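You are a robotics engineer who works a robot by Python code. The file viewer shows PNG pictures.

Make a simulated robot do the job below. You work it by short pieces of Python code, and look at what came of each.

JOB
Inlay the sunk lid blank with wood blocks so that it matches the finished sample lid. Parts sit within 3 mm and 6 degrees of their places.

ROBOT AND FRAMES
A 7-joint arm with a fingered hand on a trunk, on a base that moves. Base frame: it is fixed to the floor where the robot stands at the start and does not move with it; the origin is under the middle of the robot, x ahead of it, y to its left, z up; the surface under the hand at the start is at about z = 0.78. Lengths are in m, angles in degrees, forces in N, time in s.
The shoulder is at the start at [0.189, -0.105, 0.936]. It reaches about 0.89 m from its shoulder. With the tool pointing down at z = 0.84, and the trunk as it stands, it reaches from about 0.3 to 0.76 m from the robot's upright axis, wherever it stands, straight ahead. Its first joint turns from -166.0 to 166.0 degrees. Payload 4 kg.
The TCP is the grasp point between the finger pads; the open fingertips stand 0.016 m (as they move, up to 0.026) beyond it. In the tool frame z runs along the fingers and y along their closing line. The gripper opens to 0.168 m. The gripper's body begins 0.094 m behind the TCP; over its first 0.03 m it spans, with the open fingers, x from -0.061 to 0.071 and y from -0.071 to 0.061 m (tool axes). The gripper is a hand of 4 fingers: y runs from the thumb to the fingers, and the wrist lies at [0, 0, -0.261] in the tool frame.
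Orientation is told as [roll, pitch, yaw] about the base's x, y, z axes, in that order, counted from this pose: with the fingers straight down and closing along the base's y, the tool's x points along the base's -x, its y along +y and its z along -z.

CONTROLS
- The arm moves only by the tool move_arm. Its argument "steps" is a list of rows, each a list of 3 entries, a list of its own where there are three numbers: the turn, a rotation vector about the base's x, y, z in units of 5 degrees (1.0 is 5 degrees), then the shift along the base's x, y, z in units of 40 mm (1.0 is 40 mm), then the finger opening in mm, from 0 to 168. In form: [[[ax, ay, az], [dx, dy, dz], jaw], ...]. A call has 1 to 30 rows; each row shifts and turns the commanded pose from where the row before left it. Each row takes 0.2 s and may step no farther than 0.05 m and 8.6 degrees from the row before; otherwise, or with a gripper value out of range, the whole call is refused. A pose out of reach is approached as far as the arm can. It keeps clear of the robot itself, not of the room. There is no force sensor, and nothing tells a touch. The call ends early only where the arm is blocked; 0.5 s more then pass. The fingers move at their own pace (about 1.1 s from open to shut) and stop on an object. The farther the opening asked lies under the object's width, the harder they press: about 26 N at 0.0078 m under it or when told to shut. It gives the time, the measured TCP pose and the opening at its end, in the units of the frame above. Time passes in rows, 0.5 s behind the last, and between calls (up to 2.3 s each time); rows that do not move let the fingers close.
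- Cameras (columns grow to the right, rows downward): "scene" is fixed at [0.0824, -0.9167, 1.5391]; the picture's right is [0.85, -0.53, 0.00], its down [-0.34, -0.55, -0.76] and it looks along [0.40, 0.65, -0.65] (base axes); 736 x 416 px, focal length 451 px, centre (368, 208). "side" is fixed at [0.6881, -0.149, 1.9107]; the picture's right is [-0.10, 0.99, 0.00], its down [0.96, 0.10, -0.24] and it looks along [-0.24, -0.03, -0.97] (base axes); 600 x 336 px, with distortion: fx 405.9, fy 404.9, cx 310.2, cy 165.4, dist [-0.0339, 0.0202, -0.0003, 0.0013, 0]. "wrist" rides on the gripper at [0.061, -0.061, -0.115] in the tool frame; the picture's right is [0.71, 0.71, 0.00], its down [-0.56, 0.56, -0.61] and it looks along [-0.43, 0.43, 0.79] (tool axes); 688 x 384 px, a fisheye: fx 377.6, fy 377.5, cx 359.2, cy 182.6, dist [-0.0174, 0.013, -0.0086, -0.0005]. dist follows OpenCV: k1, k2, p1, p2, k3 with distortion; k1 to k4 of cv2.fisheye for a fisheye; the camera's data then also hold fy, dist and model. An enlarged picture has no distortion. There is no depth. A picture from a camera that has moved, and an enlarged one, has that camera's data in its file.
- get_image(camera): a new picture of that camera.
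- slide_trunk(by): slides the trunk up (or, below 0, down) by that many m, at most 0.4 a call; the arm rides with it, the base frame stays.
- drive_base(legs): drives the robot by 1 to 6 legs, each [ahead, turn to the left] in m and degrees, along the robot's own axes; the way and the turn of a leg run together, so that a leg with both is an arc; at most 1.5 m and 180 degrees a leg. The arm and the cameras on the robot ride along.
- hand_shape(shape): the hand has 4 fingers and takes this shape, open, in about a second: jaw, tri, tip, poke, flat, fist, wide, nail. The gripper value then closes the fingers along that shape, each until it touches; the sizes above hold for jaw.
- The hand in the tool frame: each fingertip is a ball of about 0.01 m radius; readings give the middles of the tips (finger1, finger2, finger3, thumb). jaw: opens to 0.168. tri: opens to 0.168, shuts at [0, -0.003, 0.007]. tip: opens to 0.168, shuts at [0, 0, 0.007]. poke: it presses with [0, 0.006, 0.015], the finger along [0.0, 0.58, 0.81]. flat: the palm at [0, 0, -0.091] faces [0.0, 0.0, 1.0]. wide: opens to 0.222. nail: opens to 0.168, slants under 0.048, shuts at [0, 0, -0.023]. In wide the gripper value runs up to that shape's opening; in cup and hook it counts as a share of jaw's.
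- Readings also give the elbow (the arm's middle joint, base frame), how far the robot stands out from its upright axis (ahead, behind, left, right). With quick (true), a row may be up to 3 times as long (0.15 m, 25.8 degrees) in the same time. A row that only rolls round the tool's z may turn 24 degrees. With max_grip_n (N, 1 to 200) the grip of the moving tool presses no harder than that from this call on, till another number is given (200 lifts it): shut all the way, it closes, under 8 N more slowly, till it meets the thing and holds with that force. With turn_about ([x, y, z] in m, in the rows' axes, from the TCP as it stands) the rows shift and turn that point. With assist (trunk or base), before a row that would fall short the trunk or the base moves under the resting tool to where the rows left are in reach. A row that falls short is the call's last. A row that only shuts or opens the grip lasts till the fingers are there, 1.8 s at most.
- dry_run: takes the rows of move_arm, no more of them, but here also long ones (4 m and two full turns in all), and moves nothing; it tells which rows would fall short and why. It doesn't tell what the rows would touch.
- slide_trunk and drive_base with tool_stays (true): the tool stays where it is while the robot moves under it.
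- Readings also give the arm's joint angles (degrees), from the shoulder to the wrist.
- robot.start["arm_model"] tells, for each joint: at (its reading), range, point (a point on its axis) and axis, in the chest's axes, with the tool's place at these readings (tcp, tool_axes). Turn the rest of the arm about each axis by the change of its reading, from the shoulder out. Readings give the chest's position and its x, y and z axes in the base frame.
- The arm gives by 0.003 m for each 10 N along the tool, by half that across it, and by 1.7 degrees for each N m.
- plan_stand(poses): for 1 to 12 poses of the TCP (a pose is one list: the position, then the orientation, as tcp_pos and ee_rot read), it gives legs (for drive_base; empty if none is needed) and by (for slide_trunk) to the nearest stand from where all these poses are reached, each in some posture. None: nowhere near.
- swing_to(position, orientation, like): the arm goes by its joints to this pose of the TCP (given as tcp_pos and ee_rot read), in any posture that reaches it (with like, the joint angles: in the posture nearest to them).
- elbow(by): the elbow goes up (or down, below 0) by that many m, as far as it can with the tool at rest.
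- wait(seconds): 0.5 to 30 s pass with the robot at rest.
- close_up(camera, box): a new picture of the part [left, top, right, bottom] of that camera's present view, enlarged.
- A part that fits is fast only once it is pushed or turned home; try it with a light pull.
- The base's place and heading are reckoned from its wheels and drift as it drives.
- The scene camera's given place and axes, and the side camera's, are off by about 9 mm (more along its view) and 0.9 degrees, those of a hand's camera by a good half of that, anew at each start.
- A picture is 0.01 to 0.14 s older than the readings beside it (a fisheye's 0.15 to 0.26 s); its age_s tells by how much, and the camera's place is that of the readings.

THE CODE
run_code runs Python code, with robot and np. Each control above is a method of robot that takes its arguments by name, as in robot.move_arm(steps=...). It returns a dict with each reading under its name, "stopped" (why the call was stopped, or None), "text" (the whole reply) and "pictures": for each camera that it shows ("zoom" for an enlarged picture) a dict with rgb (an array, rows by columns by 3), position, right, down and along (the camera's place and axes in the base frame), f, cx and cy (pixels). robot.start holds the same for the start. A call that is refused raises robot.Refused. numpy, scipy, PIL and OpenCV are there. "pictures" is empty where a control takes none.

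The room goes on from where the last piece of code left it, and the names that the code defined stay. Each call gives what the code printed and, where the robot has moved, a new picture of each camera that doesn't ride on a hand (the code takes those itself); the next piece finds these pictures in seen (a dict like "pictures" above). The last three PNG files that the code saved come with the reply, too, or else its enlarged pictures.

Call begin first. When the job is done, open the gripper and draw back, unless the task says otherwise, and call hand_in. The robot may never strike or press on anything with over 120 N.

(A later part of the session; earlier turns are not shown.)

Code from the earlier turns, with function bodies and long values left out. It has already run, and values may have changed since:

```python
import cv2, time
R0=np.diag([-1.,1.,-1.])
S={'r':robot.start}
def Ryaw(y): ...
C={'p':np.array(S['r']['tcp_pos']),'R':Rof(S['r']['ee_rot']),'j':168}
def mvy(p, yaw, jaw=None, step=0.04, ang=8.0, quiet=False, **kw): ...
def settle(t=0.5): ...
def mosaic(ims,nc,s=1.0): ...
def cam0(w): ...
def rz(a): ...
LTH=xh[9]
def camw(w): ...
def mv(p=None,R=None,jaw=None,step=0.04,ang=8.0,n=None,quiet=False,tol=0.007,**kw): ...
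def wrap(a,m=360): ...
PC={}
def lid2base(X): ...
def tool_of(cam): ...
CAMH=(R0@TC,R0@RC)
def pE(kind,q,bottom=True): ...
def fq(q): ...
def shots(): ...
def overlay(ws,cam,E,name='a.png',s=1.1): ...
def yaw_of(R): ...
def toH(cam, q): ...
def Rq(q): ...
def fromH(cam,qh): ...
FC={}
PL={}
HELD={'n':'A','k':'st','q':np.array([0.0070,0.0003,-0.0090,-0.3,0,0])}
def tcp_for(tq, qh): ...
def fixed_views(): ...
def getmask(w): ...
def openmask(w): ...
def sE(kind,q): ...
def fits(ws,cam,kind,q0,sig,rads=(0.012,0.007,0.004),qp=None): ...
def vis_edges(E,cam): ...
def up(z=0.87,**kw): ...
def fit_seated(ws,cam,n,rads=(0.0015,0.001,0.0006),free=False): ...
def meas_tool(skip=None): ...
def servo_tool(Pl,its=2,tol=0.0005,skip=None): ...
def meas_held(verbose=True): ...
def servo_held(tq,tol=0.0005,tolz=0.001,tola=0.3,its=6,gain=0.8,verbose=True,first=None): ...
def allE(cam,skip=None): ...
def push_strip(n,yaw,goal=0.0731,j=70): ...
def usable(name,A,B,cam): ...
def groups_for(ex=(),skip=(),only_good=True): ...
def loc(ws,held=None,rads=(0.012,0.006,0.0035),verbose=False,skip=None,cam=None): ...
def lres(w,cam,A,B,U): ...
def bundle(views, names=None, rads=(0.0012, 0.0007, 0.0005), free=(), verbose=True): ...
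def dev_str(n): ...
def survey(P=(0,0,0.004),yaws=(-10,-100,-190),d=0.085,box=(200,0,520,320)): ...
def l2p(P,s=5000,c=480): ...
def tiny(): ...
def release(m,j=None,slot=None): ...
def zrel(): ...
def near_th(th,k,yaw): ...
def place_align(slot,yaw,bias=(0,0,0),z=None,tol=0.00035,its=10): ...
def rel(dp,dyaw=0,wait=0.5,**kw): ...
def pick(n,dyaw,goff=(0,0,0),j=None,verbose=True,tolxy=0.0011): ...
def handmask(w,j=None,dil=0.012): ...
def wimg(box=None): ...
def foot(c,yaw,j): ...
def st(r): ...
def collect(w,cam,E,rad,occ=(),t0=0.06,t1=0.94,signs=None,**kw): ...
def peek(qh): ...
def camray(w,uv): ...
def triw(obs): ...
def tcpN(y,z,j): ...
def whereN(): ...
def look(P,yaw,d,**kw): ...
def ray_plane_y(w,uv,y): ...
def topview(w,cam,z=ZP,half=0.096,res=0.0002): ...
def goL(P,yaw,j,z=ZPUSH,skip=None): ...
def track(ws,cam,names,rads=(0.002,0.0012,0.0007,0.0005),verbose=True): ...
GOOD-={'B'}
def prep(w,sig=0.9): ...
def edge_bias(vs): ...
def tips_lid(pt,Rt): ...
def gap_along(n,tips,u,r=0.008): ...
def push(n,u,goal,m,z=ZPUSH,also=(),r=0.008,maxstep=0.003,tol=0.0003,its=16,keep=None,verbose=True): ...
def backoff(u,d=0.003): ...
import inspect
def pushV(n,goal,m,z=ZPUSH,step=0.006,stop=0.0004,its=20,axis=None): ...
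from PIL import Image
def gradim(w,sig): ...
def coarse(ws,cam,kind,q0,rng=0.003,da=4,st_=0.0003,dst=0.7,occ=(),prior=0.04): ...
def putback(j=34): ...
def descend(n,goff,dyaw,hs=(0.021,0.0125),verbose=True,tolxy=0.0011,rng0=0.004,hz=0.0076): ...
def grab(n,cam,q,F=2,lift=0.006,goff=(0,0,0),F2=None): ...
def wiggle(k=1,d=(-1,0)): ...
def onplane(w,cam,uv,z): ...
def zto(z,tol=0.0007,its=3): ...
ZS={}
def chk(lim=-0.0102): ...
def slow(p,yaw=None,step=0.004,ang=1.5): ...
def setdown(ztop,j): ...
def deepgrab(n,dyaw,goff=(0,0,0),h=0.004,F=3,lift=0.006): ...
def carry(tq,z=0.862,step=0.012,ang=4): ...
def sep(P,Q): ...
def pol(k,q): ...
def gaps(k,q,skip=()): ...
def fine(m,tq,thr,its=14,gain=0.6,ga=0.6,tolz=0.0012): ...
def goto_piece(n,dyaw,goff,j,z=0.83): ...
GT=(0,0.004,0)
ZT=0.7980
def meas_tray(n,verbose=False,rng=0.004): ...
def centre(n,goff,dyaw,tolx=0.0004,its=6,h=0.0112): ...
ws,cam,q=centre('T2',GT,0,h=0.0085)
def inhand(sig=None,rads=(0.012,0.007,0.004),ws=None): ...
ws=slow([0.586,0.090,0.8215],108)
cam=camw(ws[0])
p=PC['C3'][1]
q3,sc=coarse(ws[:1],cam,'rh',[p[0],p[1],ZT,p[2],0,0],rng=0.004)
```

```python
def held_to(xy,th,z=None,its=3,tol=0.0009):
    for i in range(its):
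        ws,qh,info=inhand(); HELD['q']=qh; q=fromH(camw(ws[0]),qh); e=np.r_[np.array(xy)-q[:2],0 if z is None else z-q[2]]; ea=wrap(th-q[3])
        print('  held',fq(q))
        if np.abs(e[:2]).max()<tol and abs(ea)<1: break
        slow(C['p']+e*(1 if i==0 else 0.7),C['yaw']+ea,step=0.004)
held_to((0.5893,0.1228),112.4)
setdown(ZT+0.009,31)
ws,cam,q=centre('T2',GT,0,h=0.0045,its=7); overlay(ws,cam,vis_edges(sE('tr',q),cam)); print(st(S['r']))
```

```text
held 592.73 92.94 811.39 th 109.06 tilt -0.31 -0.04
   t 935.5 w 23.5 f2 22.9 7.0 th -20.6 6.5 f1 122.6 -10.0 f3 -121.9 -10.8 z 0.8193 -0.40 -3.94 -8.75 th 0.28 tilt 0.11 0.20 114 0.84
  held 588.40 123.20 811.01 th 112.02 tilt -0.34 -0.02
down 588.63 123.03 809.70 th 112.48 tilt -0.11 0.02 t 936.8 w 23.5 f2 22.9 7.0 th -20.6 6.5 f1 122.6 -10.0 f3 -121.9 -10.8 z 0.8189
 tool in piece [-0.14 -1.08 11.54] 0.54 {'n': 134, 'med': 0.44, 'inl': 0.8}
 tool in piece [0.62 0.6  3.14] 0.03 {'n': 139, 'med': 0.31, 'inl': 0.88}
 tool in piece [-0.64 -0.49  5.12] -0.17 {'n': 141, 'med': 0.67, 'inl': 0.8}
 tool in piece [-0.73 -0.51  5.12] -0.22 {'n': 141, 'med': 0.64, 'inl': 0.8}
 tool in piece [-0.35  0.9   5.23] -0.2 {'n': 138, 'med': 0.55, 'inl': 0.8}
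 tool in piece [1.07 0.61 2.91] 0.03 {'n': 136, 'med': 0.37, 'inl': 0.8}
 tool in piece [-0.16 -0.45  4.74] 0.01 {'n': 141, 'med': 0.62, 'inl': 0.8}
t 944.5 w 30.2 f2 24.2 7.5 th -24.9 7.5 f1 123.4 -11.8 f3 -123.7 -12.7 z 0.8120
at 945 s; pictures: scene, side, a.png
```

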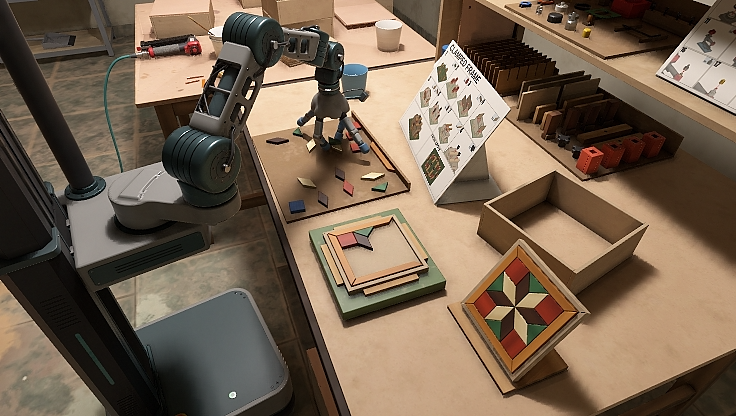

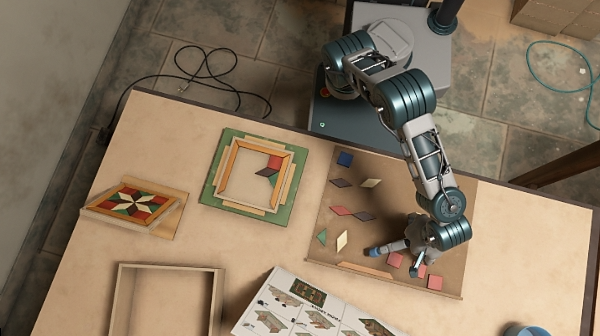

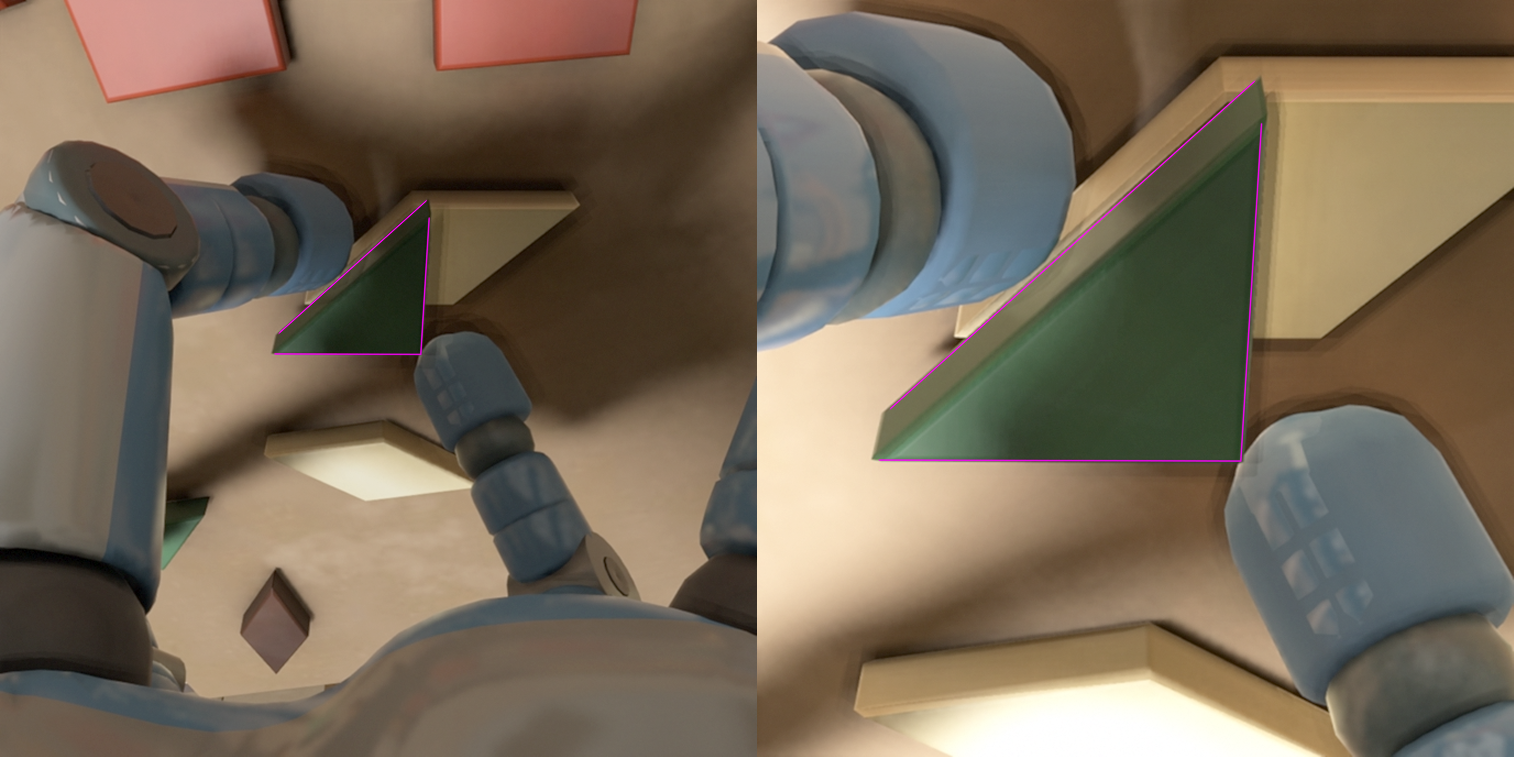

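```python
HELD.clear(); HELD.update(n='T2',k='tr',q=toH(cam,q)); print(fq(HELD['q']))
r=mv(jaw=0,n=1,quiet=True,max_grip_n=1); settle(1.0); ws=chk()
slow(C['p']+[0,0,0.006],step=0.0015)
slow([C['p'][0],C['p'][1],0.8225],step=0.002)
slow([0.55,0.07,0.8225],80,step=0.005,ang=2.5)
ws=slow([0.52,0.03,0.8225],30,step=0.005,ang=3)
overlay(ws,CAMH,vis_edges(sE('tr',HELD['q']),CAMH))
```

```text
0.18 -3.55 -4.74 th 0.01 tilt 0.04 -0.21
   t 946.5 w 24.6 f2 21.2 6.5 th -22.3 5.7 f1 121.2 -10.9 f3 -121.7 -11.6 z 0.8120 0.58 -3.45 -4.73 th -0.27 tilt -0.05 -0.22 113 0.8
   t 948.0 w 24.6 f2 21.2 6.5 th -22.3 5.7 f1 121.2 -10.9 f3 -121.7 -11.6 z 0.8171 0.67 -3.48 -4.73 th -0.52 tilt -0.08 -0.25 113 0.8
   t 949.3 w 24.7 f2 21.2 6.5 th -22.3 5.7 f1 121.2 -10.9 f3 -121.7 -11.6 z 0.8206 0.68 -3.48 -4.73 th -0.53 tilt -0.07 -0.25 113 0.8
   t 952.7 w 24.7 f2 21.2 6.5 th -22.3 5.7 f1 121.2 -10.9 f3 -121.7 -11.6 z 0.8212 0.44 -3.47 -4.72 th 0.18 tilt -0.10 -0.34 113 0.8
   t 956.9 w 24.7 f2 21.2 6.5 th -22.3 5.7 f1 121.2 -10.9 f3 -121.7 -11.6 z 0.8204 0.45 -3.57 -4.71 th -0.07 tilt -0.11 -0.34 112 0.8
at 957 s; pictures: scene, side, a.png
```

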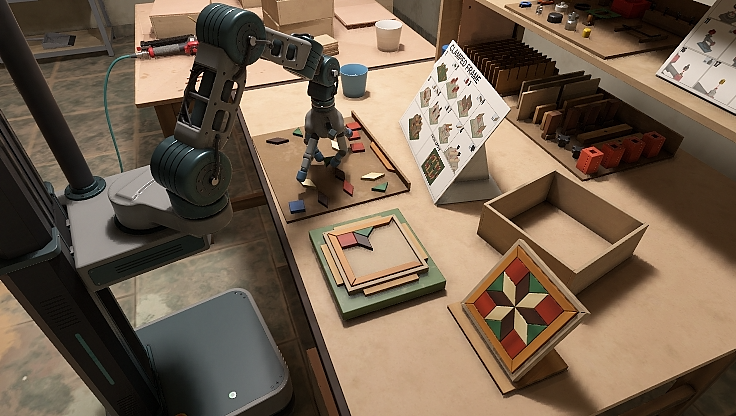

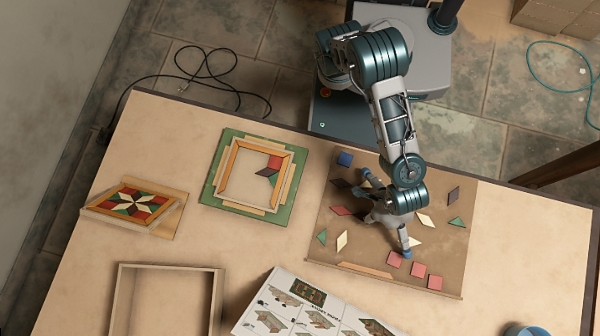

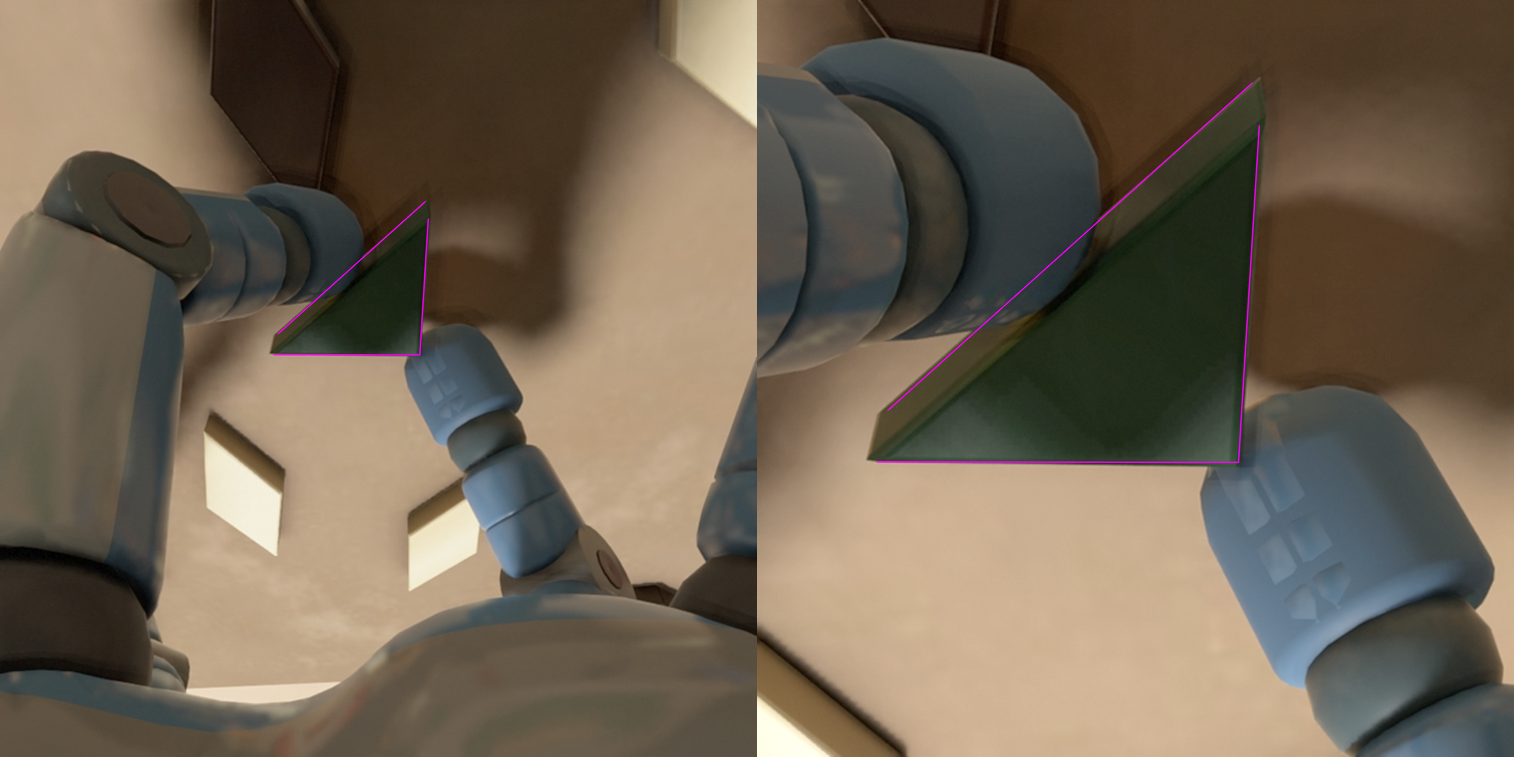

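```python
def carry(tq,z=0.862,step=0.012,ang=4):
    p,yaw=tcp_for(tq,HELD['q']); yaw=min([yaw+360*i for i in (-2,-1,0,1,2)],key=lambda y:abs(y+110))
    zl=max(0.8225,C['p'][2])
    if C['p'][2]<zl-0.001: slow([C['p'][0],C['p'][1],zl],step=0.003)
    way=np.array([0.50,-0.035,zl]); slow(way,C['yaw']+(yaw-C['yaw'])*0.9,step=step*0.7,ang=ang)
    slow([way[0],way[1],z],step=0.003)
    mvy([p[0],p[1],z],yaw,step=step,ang=ang,quiet=True,tol=0.01); print('yaw',round(yaw,1),st(S['r']),S['r']['joint angles']); mvy(p,yaw,step=0.004,quiet=True); settle()
def set_in(xy,th,ztop,step=0.007):
    carry([xy[0],xy[1],0.024,th],step=step,ang=3)
    m,ok=servo_held([xy[0],xy[1],0.020,th],tol=0.0012,tolz=0.0015,tola=1,its=2)
    m,ok=servo_held([xy[0],xy[1],ztop+0.002,th],tol=0.0012,tolz=0.0012,tola=1,its=1,first=m)
    m,ok=servo_held([xy[0],xy[1],ztop,th],tol=0.0012,tolz=0.0008,tola=1,its=2,first=m); return m
m=set_in((0.014,-0.020),0,0.0088)
ws2,cam2=release(m,j=35,slot='tr3'); ZS.pop('T2',None)
```

```text
t 960.7 w 24.7 f2 21.2 6.5 th -22.3 5.7 f1 121.2 -10.9 f3 -121.7 -11.6 z 0.8212 0.78 -3.47 -4.71 th -0.62 tilt -0.01 -0.17 113 0.8
   t 964.3 w 24.7 f2 21.2 6.5 th -22.3 5.7 f1 121.2 -10.9 f3 -121.7 -11.6 z 0.8588 0.53 -3.44 -4.71 th -0.37 tilt -0.05 -0.26 111 0.8
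yaw -9.7 t 974.4 w 24.7 f2 21.2 6.5 th -22.3 5.7 f1 121.2 -10.9 f3 -121.7 -11.6 z 0.8599 [79.6, -53.4, 27.4, 92.4, 0.4, 60.3, -107.5]
 lid 17.68 -17.18 21.54 th 0.29 tilt -0.26 -0.23 | hand 0.65 -3.45 -4.70 -0.6 112 0.8
 lid 13.87 -19.14 20.38 th 0.08 tilt -0.22 0.12 | hand 1.13 -3.68 -4.70 -0.8 113 0.8
 lid 13.97 -20.65 10.30 th 0.16 tilt -0.22 0.12 | hand 1.20 -3.80 -4.70 -0.7 112 0.8
 lid 14.46 -19.81 9.20 th 0.17 tilt -0.21 0.08 | hand 1.20 -3.81 -4.70 -0.7 112 0.82
T2 12.92 -20.36 4.00 th -0.11 tilt 0.00 0.00 n 145 med 0.17 inl 1.00 | off 12.92 35.82 (38.08) -0.11 deg
 release shift in hand axes -1.54 -0.50, -0.28 deg; fall 5.2; cam moved [-0.   -0.05  0.05]
at 981 s; pictures: scene, side, b.png
```

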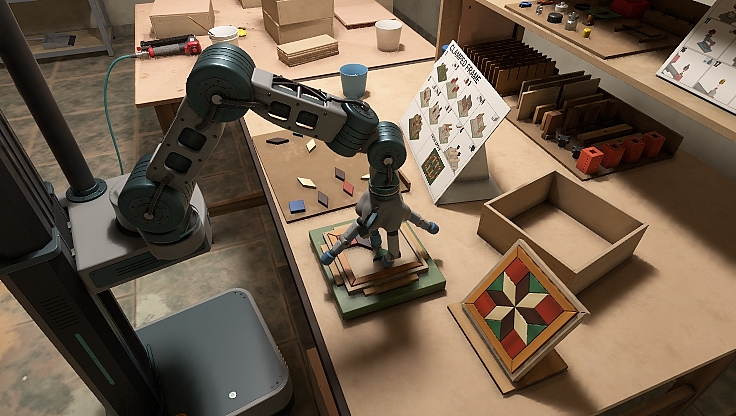

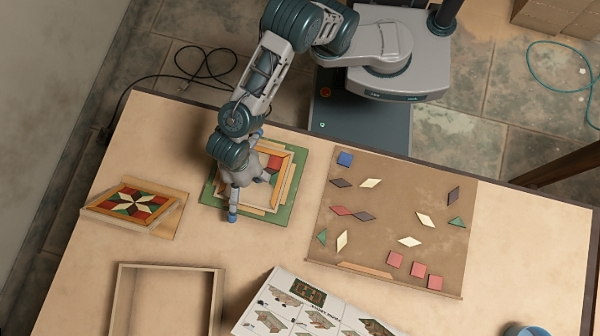

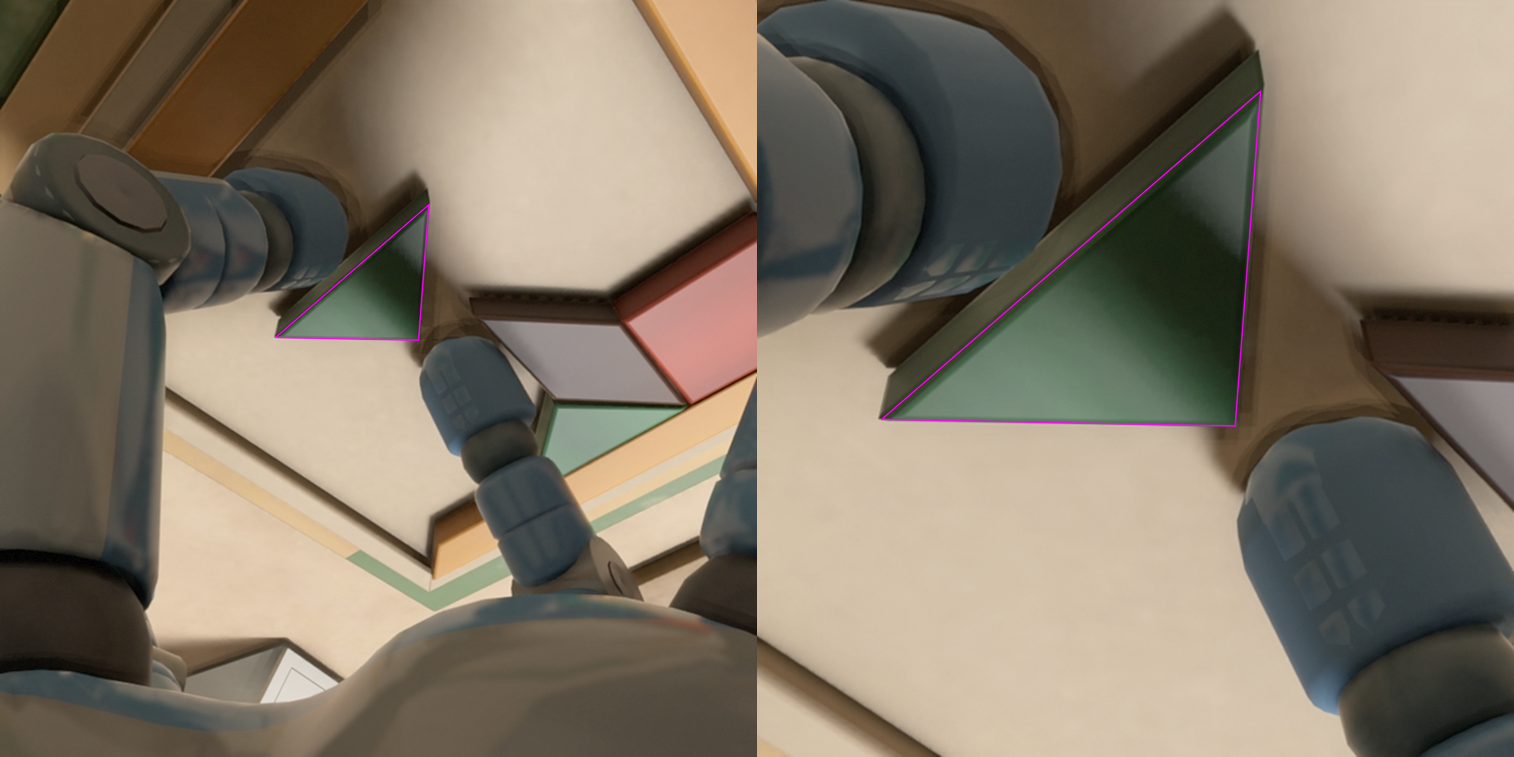

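```python
rel([0,0,0.012],step=0.004,wait=0)
u=np.array([-1,-1])/np.sqrt(2); P=PL['T2'][1][:2]-u*0.0250
m=goL(P,LTH+45,3,skip='T2'); track(m[0],m[1],['T2'])
goal=np.array([0.0008,-0.0325])@u
m=push('T2',u,goal,m,maxstep=0.005,its=8)
overlay(m[0],m[1],pE('tr',PL['T2'][1],False)); backoff(u)
```

```text
at [30.33 -2.55 15.38] {'n': 274, 'med': 0.47, 'inl': 0.8, 'dx': array([-1.06,  0.95,  0.78,  1.99, -1.63, -2.08])}
T2 12.50 -20.20 4.00 th -0.00 tilt 0.00 0.00 n 124 med 0.13 inl 0.90 | off 12.50 35.99 (38.10) -0.00 deg
 tool [24.6 -9.  16. ] gap 2.0 lag -0.6 -> 8.68 -24.55 4.00 th 0.92 tilt 0.00 | off 8.68 31.63 (32.80) 0.92 deg
 tool [ 21.4 -12.   14.5] gap 2.4 lag -0.0 -> 5.45 -28.03 4.00 th 0.64 tilt 0.00 | off 5.45 28.15 (28.68) 0.64 deg
 tool [ 17.4 -15.6  14.1] gap 2.5 lag -0.4 -> 1.73 -31.96 4.00 th 0.76 tilt 0.00 | off 1.73 24.22 (24.28) 0.76 deg
 tool [ 15.1 -15.9  15. ] gap 2.2 lag -0.4 -> 0.50 -32.84 4.00 th 0.66 tilt 0.00 | off 0.50 23.35 (23.35) 0.66 deg
at 1000 s; pictures: scene, side, a.png
```

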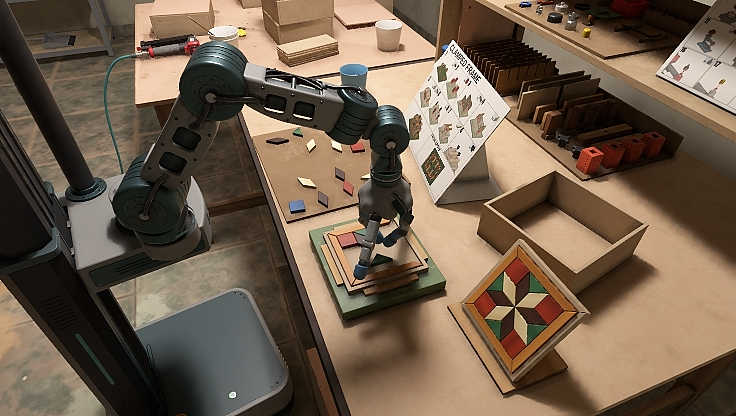

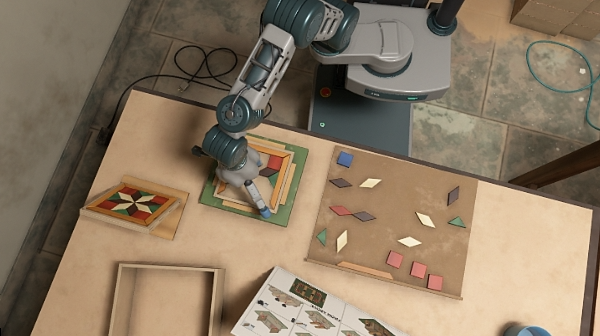

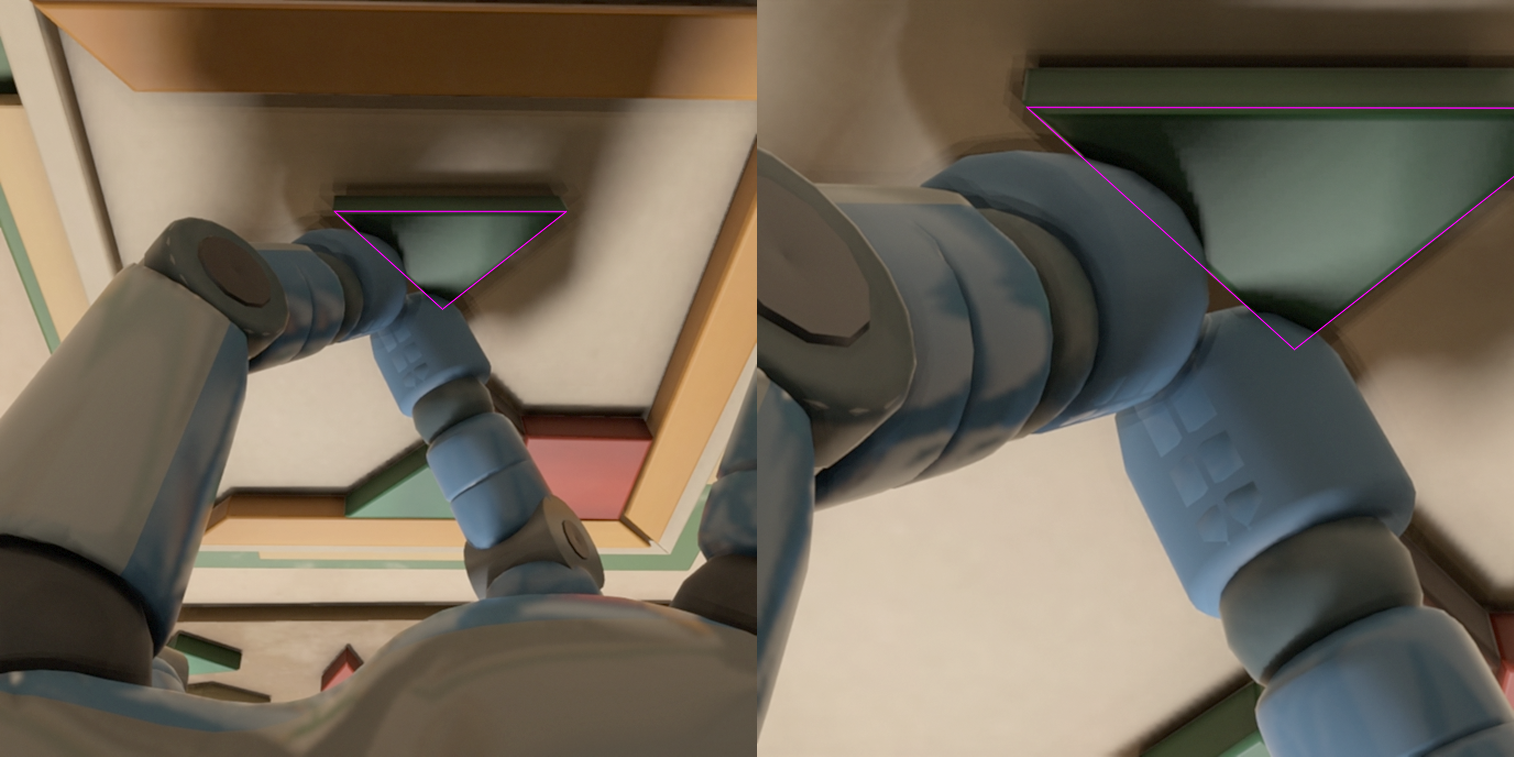

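```python
m=goL([PL['T2'][1][0],-0.0125],LTH-90,10,skip='T2'); track(m[0],m[1],['T2'])
def approachV(n,ax,m,dist=0.0168):
    ws,cam,pt,Rt=m; ax=np.r_[ax,0.]; e=np.r_[PL[n][1][:2]-pt[:2],0]; d=e@ax-dist
    rel(rz(LTH)@(ax*(d+0.001)+(e-(e@ax)*ax)*0.5),step=0.002); m=meas_tool(skip=n); PL[n][1][:2]+=ax[:2]*0.001; track(m[0],m[1],[n]); return m
m=approachV('T2',(0,-1),m)
m=pushV('T2',(0,-0.052),m,axis=(0,-1),stop=0.001)
m=pushV('T2',(0,-0.0568),m,axis=(0,-1),step=0.0015,stop=0.0004,its=7)
overlay(m[0],m[1],pE('tr',PL['T2'][1],False)); backoff((0,-1)); GOOD.add('T2')
```

```text
at [  0.59 -12.54  15.46] {'n': 366, 'med': 0.24, 'inl': 0.86, 'dx': array([-1.2 , -0.3 ,  0.72,  1.99,  1.8 ,  0.11])}
T2 0.51 -33.05 4.00 th 0.88 tilt 0.00 0.00 n 53 med 0.05 inl 1.00 | off 0.51 23.13 (23.14) 0.88 deg
T2 0.38 -33.01 4.00 th 0.64 tilt 0.00 0.00 n 86 med 0.08 inl 0.98 | off 0.38 23.17 (23.18) 0.64 deg
 tool [  0.1 -23.9  14.4] rel [ -0.2 -14.2] -0.15 -38.06 4.00 th 0.21 tilt 0.0 | off -0.15 18.12 (18.12) 0.21 deg
does not follow
 tool [ -0.3 -24.9  15.4] rel [ -0.1 -13.5] -0.42 -38.40 4.00 th -0.06 tilt 0. | off -0.42 17.78 (17.79) -0.06 deg
 tool [  0.  -27.3  14.1] rel [ -0.4 -14.6] -0.34 -41.84 4.00 th 0.14 tilt 0.0 | off -0.34 14.34 (14.35) 0.14 deg
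 tool [  0.  -27.2  16.1] rel [ -0.1 -14.5] -0.11 -41.76 4.00 th -0.37 tilt 0. | off -0.11 14.43 (14.43) -0.37 deg
 tool [  0.7 -30.5  15.6] rel [ -0.4 -12.7] 0.34 -43.22 4.00 th 0.09 tilt 0.00 | off 0.34 12.97 (12.97) 0.09 deg
 tool [  0.3 -31.4  15.6] rel [ -0.3 -12.9] 0.02 -44.27 4.00 th 0.30 tilt 0.00 | off 0.02 11.91 (11.91) 0.30 deg
 tool [  0.9 -33.3  15.7] rel [ -0.3 -13.2] 0.64 -46.44 4.00 th -0.12 tilt 0.0 | off 0.64 9.74 (9.76) -0.12 deg
 tool [ -0.1 -34.2  14.2] rel [ -0.4 -13.8] -0.45 -48.06 4.00 th 0.58 tilt 0.0 | off -0.45 8.12 (8.13) 0.58 deg
at 1021 s; pictures: scene, side, a.png
```

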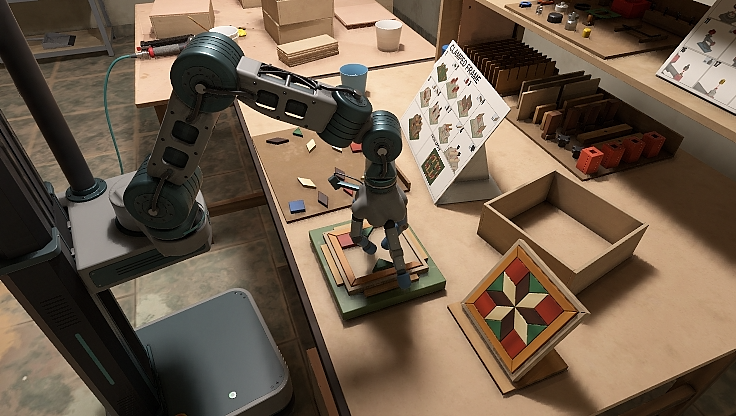

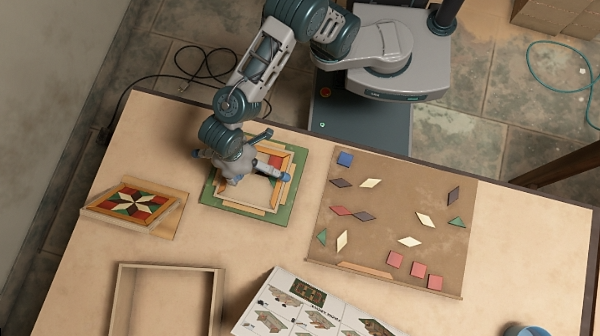

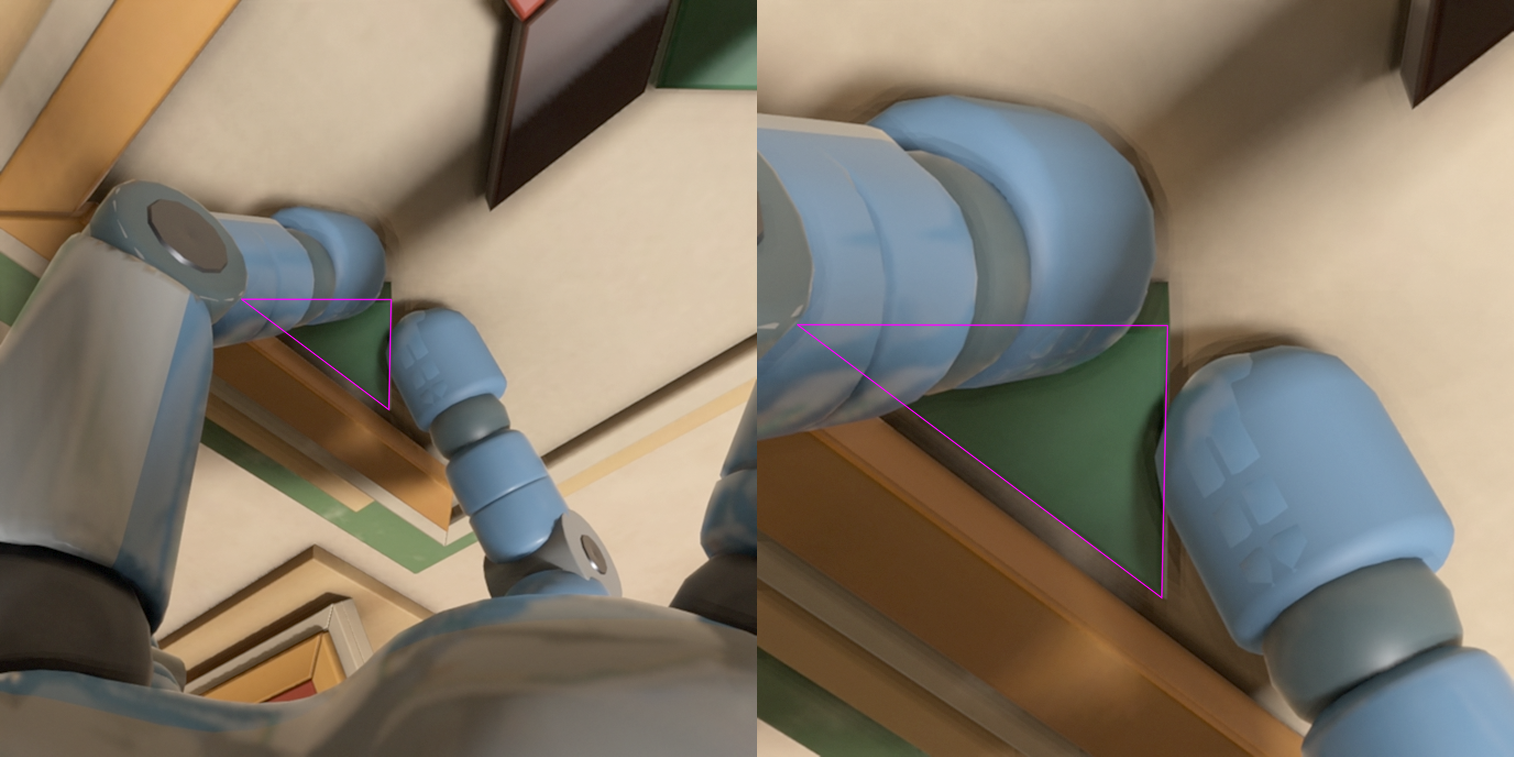

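```python
XOFF=-0.0014
def tips_lid(pt,Rt):
    f=np.array(S['r']['fingertips']); j=(f[1,1]-f[3,1])/2
    return np.array([pt+Rt@np.array([-XOFF,s*j,0.007]) for s in (1,-1)])
print(R0)
GOOD.discard('T2')
m=goL([PL['T2'][1][0],PL['T2'][1][1]+0.0175],LTH-90,10,skip='T2'); track(m[0],m[1],['T2'])
m=approachV('T2',(0,-1),m,dist=0.014)
m=pushV('T2',(0,-0.0568),m,axis=(0,-1),step=0.003,stop=0.0004,its=9)
overlay(m[0],m[1],pE('tr',PL['T2'][1],False)); backoff((0,-1)); GOOD.add('T2')
```

```text
[[-1.  0.  0.]
 [ 0.  1.  0.]
 [ 0.  0. -1.]]
at [ -0.75 -30.73  16.1 ] {'n': 354, 'med': 0.35, 'inl': 0.81, 'dx': array([-1.8 , -0.07,  1.74,  0.72,  1.85,  1.09])}
T2 -0.48 -48.09 4.00 th 0.92 tilt 0.00 0.00 n 88 med 0.12 inl 0.94 | off -0.48 8.09 (8.11) 0.92 deg
T2 -0.75 -48.32 4.00 th 0.70 tilt 0.00 0.00 n 65 med 0.06 inl 0.94 | off -0.75 7.87 (7.90) 0.70 deg
 tool [ -0.7 -38.5  15.5] rel [  0.6 -13.2] -0.12 -51.65 4.00 th 0.35 tilt 0.0 | off -0.12 4.53 (4.53) 0.35 deg
 tool [  0.1 -40.4  15.5] rel [  0.1 -12.9] 0.19 -53.31 4.00 th 0.65 tilt 0.00 | off 0.19 2.87 (2.88) 0.65 deg
 tool [ -0.2 -43.8  15.2] rel [ -0.3 -13. ] -0.47 -56.76 4.00 th -0.73 tilt 0. | off -0.47 -0.58 (0.74) -0.73 deg
at 1034 s; pictures: scene, side, a.png
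```

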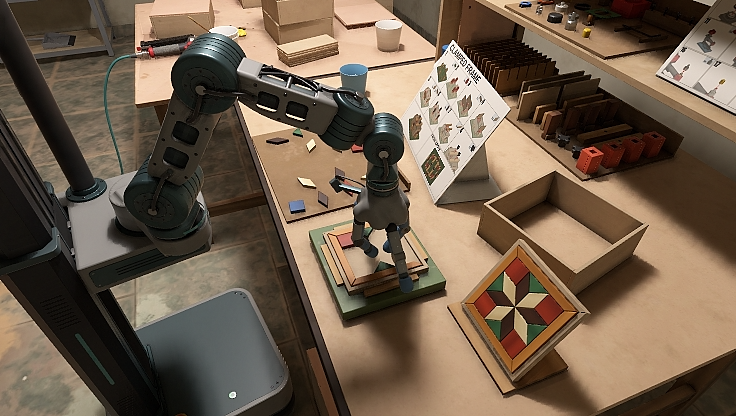

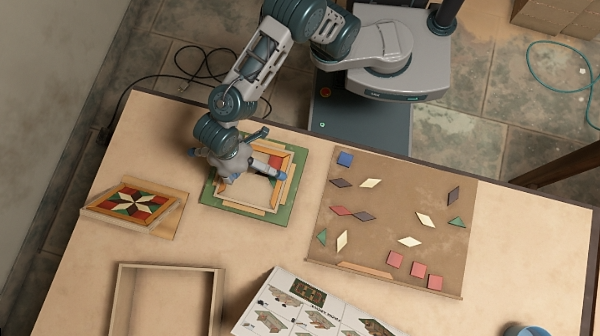

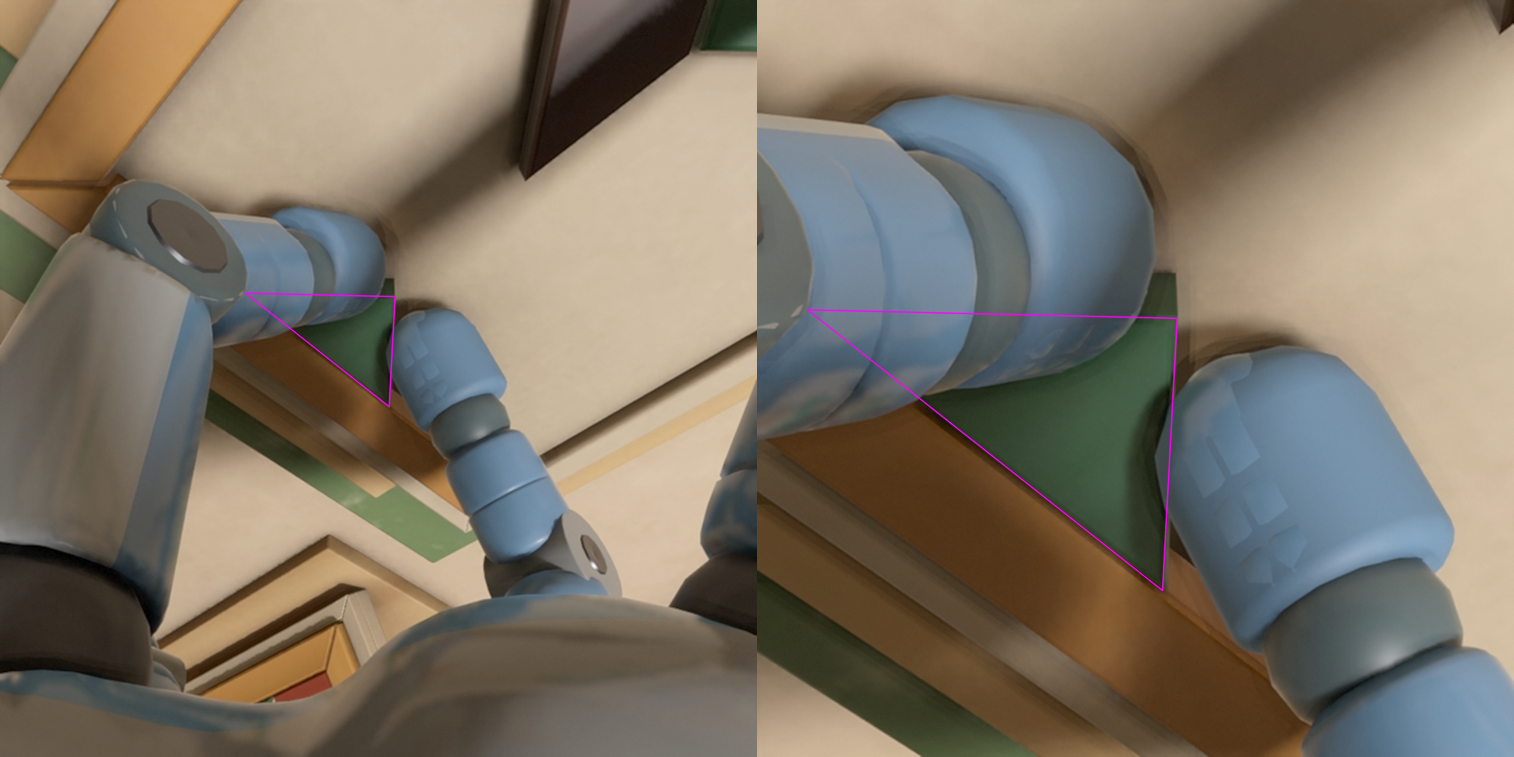

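```python
a=dict(robot.close_up(camera='side',box=[220,236,400,336])['pictures']['zoom']); b=dict(robot.close_up(camera='scene',box=[330,30,560,220])['pictures']['zoom'])
Image.fromarray(a['rgb']).save('a.png'); Image.fromarray(b['rgb']).save('b.png'); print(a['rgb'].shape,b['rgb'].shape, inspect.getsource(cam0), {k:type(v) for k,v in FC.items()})
```

```text
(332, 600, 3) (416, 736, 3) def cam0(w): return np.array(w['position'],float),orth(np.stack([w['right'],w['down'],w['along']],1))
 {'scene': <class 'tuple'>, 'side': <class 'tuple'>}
at 1034 s; pictures: a.png, b.png
```

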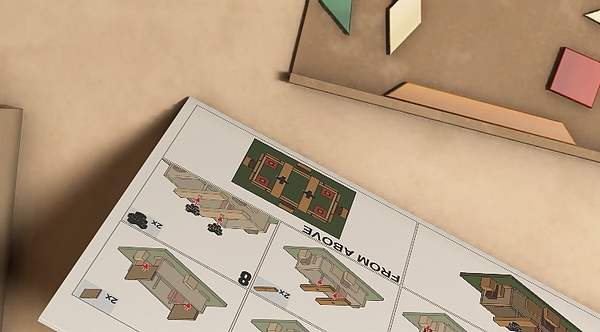

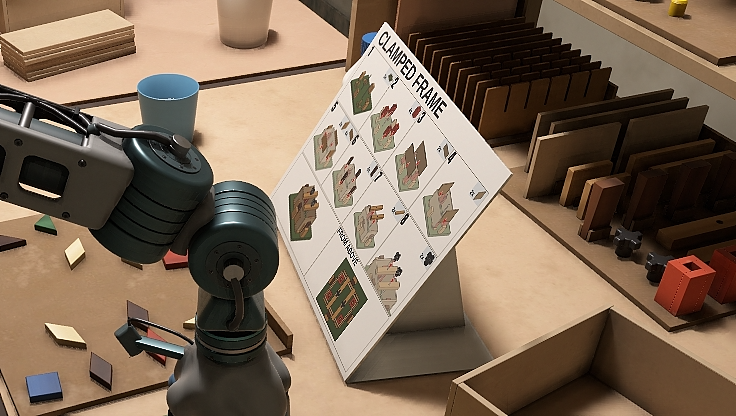

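```python
cs,cc=FC['side'],FC['scene']
B0=onplane(a,cs,np.array([[190.,97],[600,281]]),0.783); print(B0, onplane(b,cc,np.array([[346.,383],[272,205]]),0.783))
d=B0[1]-B0[0]; d/=np.linalg.norm(d)
# top corner: on the ray through scene pixel (512,173), in the plane through B0[0] normal to the bottom edge
rr=np.array([(512-b['cx'])/b['f'],(173-b['cy'])/b['f'],1])@cc[1].T; t=((B0[0]-cc[0])@d)/(rr@d); T=cc[0]+t*rr; print(T)
e=T-B0[0]; e/=np.linalg.norm(e); NC=np.cross(d,e); NC*=-np.sign(NC[0]); print('normal',NC,'lean',np.degrees(np.arcsin(NC[2]))); CARD=(B0[0],NC)
def card_gap(c,yaw,z=0.8065):
    R=Ryaw(yaw); P=[np.r_[c[:2],z]+R@np.array(v) for v in ([.124,0,-.013],[-.124,0,-.013],[.114,0,-.005],[-.114,0,-.005],[.09,0,-.06],[-.09,0,-.06],[.061,-.061,-.115])]
    return [round(((p-CARD[0])@CARD[1]-r)*1000) for p,r in zip(P,(.011,.011,.011,.011,.014,.014,.03))]
print(card_gap(np.array([0.601,-0.1345]),-179.5))
print(onplane(a,cs,np.array([[290.,72],[288,82]]),0.8105))
```

```text
[[0.20312266 0.19785918 0.783     ]
 [0.21650474 0.29561067 0.783     ]] [[-0.30554946 -0.70117744  0.783     ]
 [-0.3128019  -0.73454905  0.783     ]]
[0.42948252 0.16687074 0.17650768]
normal [-0.92715459  0.12692654 -0.35252521] lean -20.641846166873243
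[-550, -320, -538, -327, -538, -371, -538]
[[0.1921753  0.21875892 0.8105    ]
 [0.19422802 0.2189048  0.8105    ]]
at 1034 s; pictures: none, as the robot has not moved
```

```python
FB={k:(lid2base(v[0]),rz(LTH)@v[1]) for k,v in FC.items()}; cs,cc=FB['side'],FB['scene']; print(cs[0],cc[0])
B0=onplane(a,cs,np.array([[190.,97],[600,281]]),0.783); print(B0, onplane(b,cc,np.array([[346.,383],[272,205]]),0.783))
d=B0[1]-B0[0]; d/=np.linalg.norm(d)
rr=np.array([(512-b['cx'])/b['f'],(173-b['cy'])/b['f'],1])@cc[1].T; t=((B0[0]-cc[0])@d)/(rr@d); T=cc[0]+t*rr; print(T)
e=T-B0[0]; e/=np.linalg.norm(e); NC=np.cross(d,e); NC*=-np.sign(NC[0]); print('normal',NC,'lean',np.degrees(np.arcsin(NC[2]))); CARD=(B0[0],NC)
print(card_gap(np.array([0.601,-0.1345]),-179.5))
print(onplane(a,cs,np.array([[290.,72],[288,82],[600,148]]),0.8105))
```

```text
[ 0.68322672 -0.14635718  1.91424539] [ 0.08148995 -0.91837052  1.5420204 ]
[[ 0.68994105 -0.24643953  0.783     ]
 [ 0.79865828  0.09713952  0.783     ]] [[ 0.69091617 -0.24879856  0.783     ]
 [ 0.84642249  0.13561956  0.783     ]]
[ 0.84043583 -0.29405994  1.03939845]
normal [-0.81188545  0.25690139  0.52425537] lean 31.618128874535813
[9, 209, 13, 197, 58, 204, 110]
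[[ 0.66208259 -0.16570647  0.8105    ]
 [ 0.67009122 -0.16650561  0.8105    ]
 [ 0.69601981  0.08659507  0.8105    ]]
at 1034 s; pictures: none, as the robot has not moved
```

```python
GT=(0.001,0.004,0)
goto_piece('T3',0,GT,31,z=0.826)
ws,cam,q,pt,Rt,info=meas_tray('T3'); print(fq(q),info,pt); PC['T3'][1]=np.array([q[0],q[1],q[3]])
a=robot.close_up(camera='side',box=[265,235,375,305])['pictures']['zoom']['rgb']; b=robot.close_up(camera='scene',box=[370,140,480,210])['pictures']['zoom']['rgb']
Image.fromarray(mosaic([cv2.resize(a,(660,420)),cv2.resize(b,(660,420))],2)).save('b.png'); overlay(ws,cam,vis_edges(sE('tr',q),cam))
```

```text
clear [(8.2, 'C4'), (52.7, 'redr'), (59.4, 'Cs')] yaw -179.5
601.51 -129.24 798.00 th -179.15 tilt -0.00 0.00 {'n': 132, 'med': 0.34, 'inl': 0.8} [ 0.5993313  -0.13004226  0.82428346]
at 1040 s; pictures: scene, side, b.png, a.png
```

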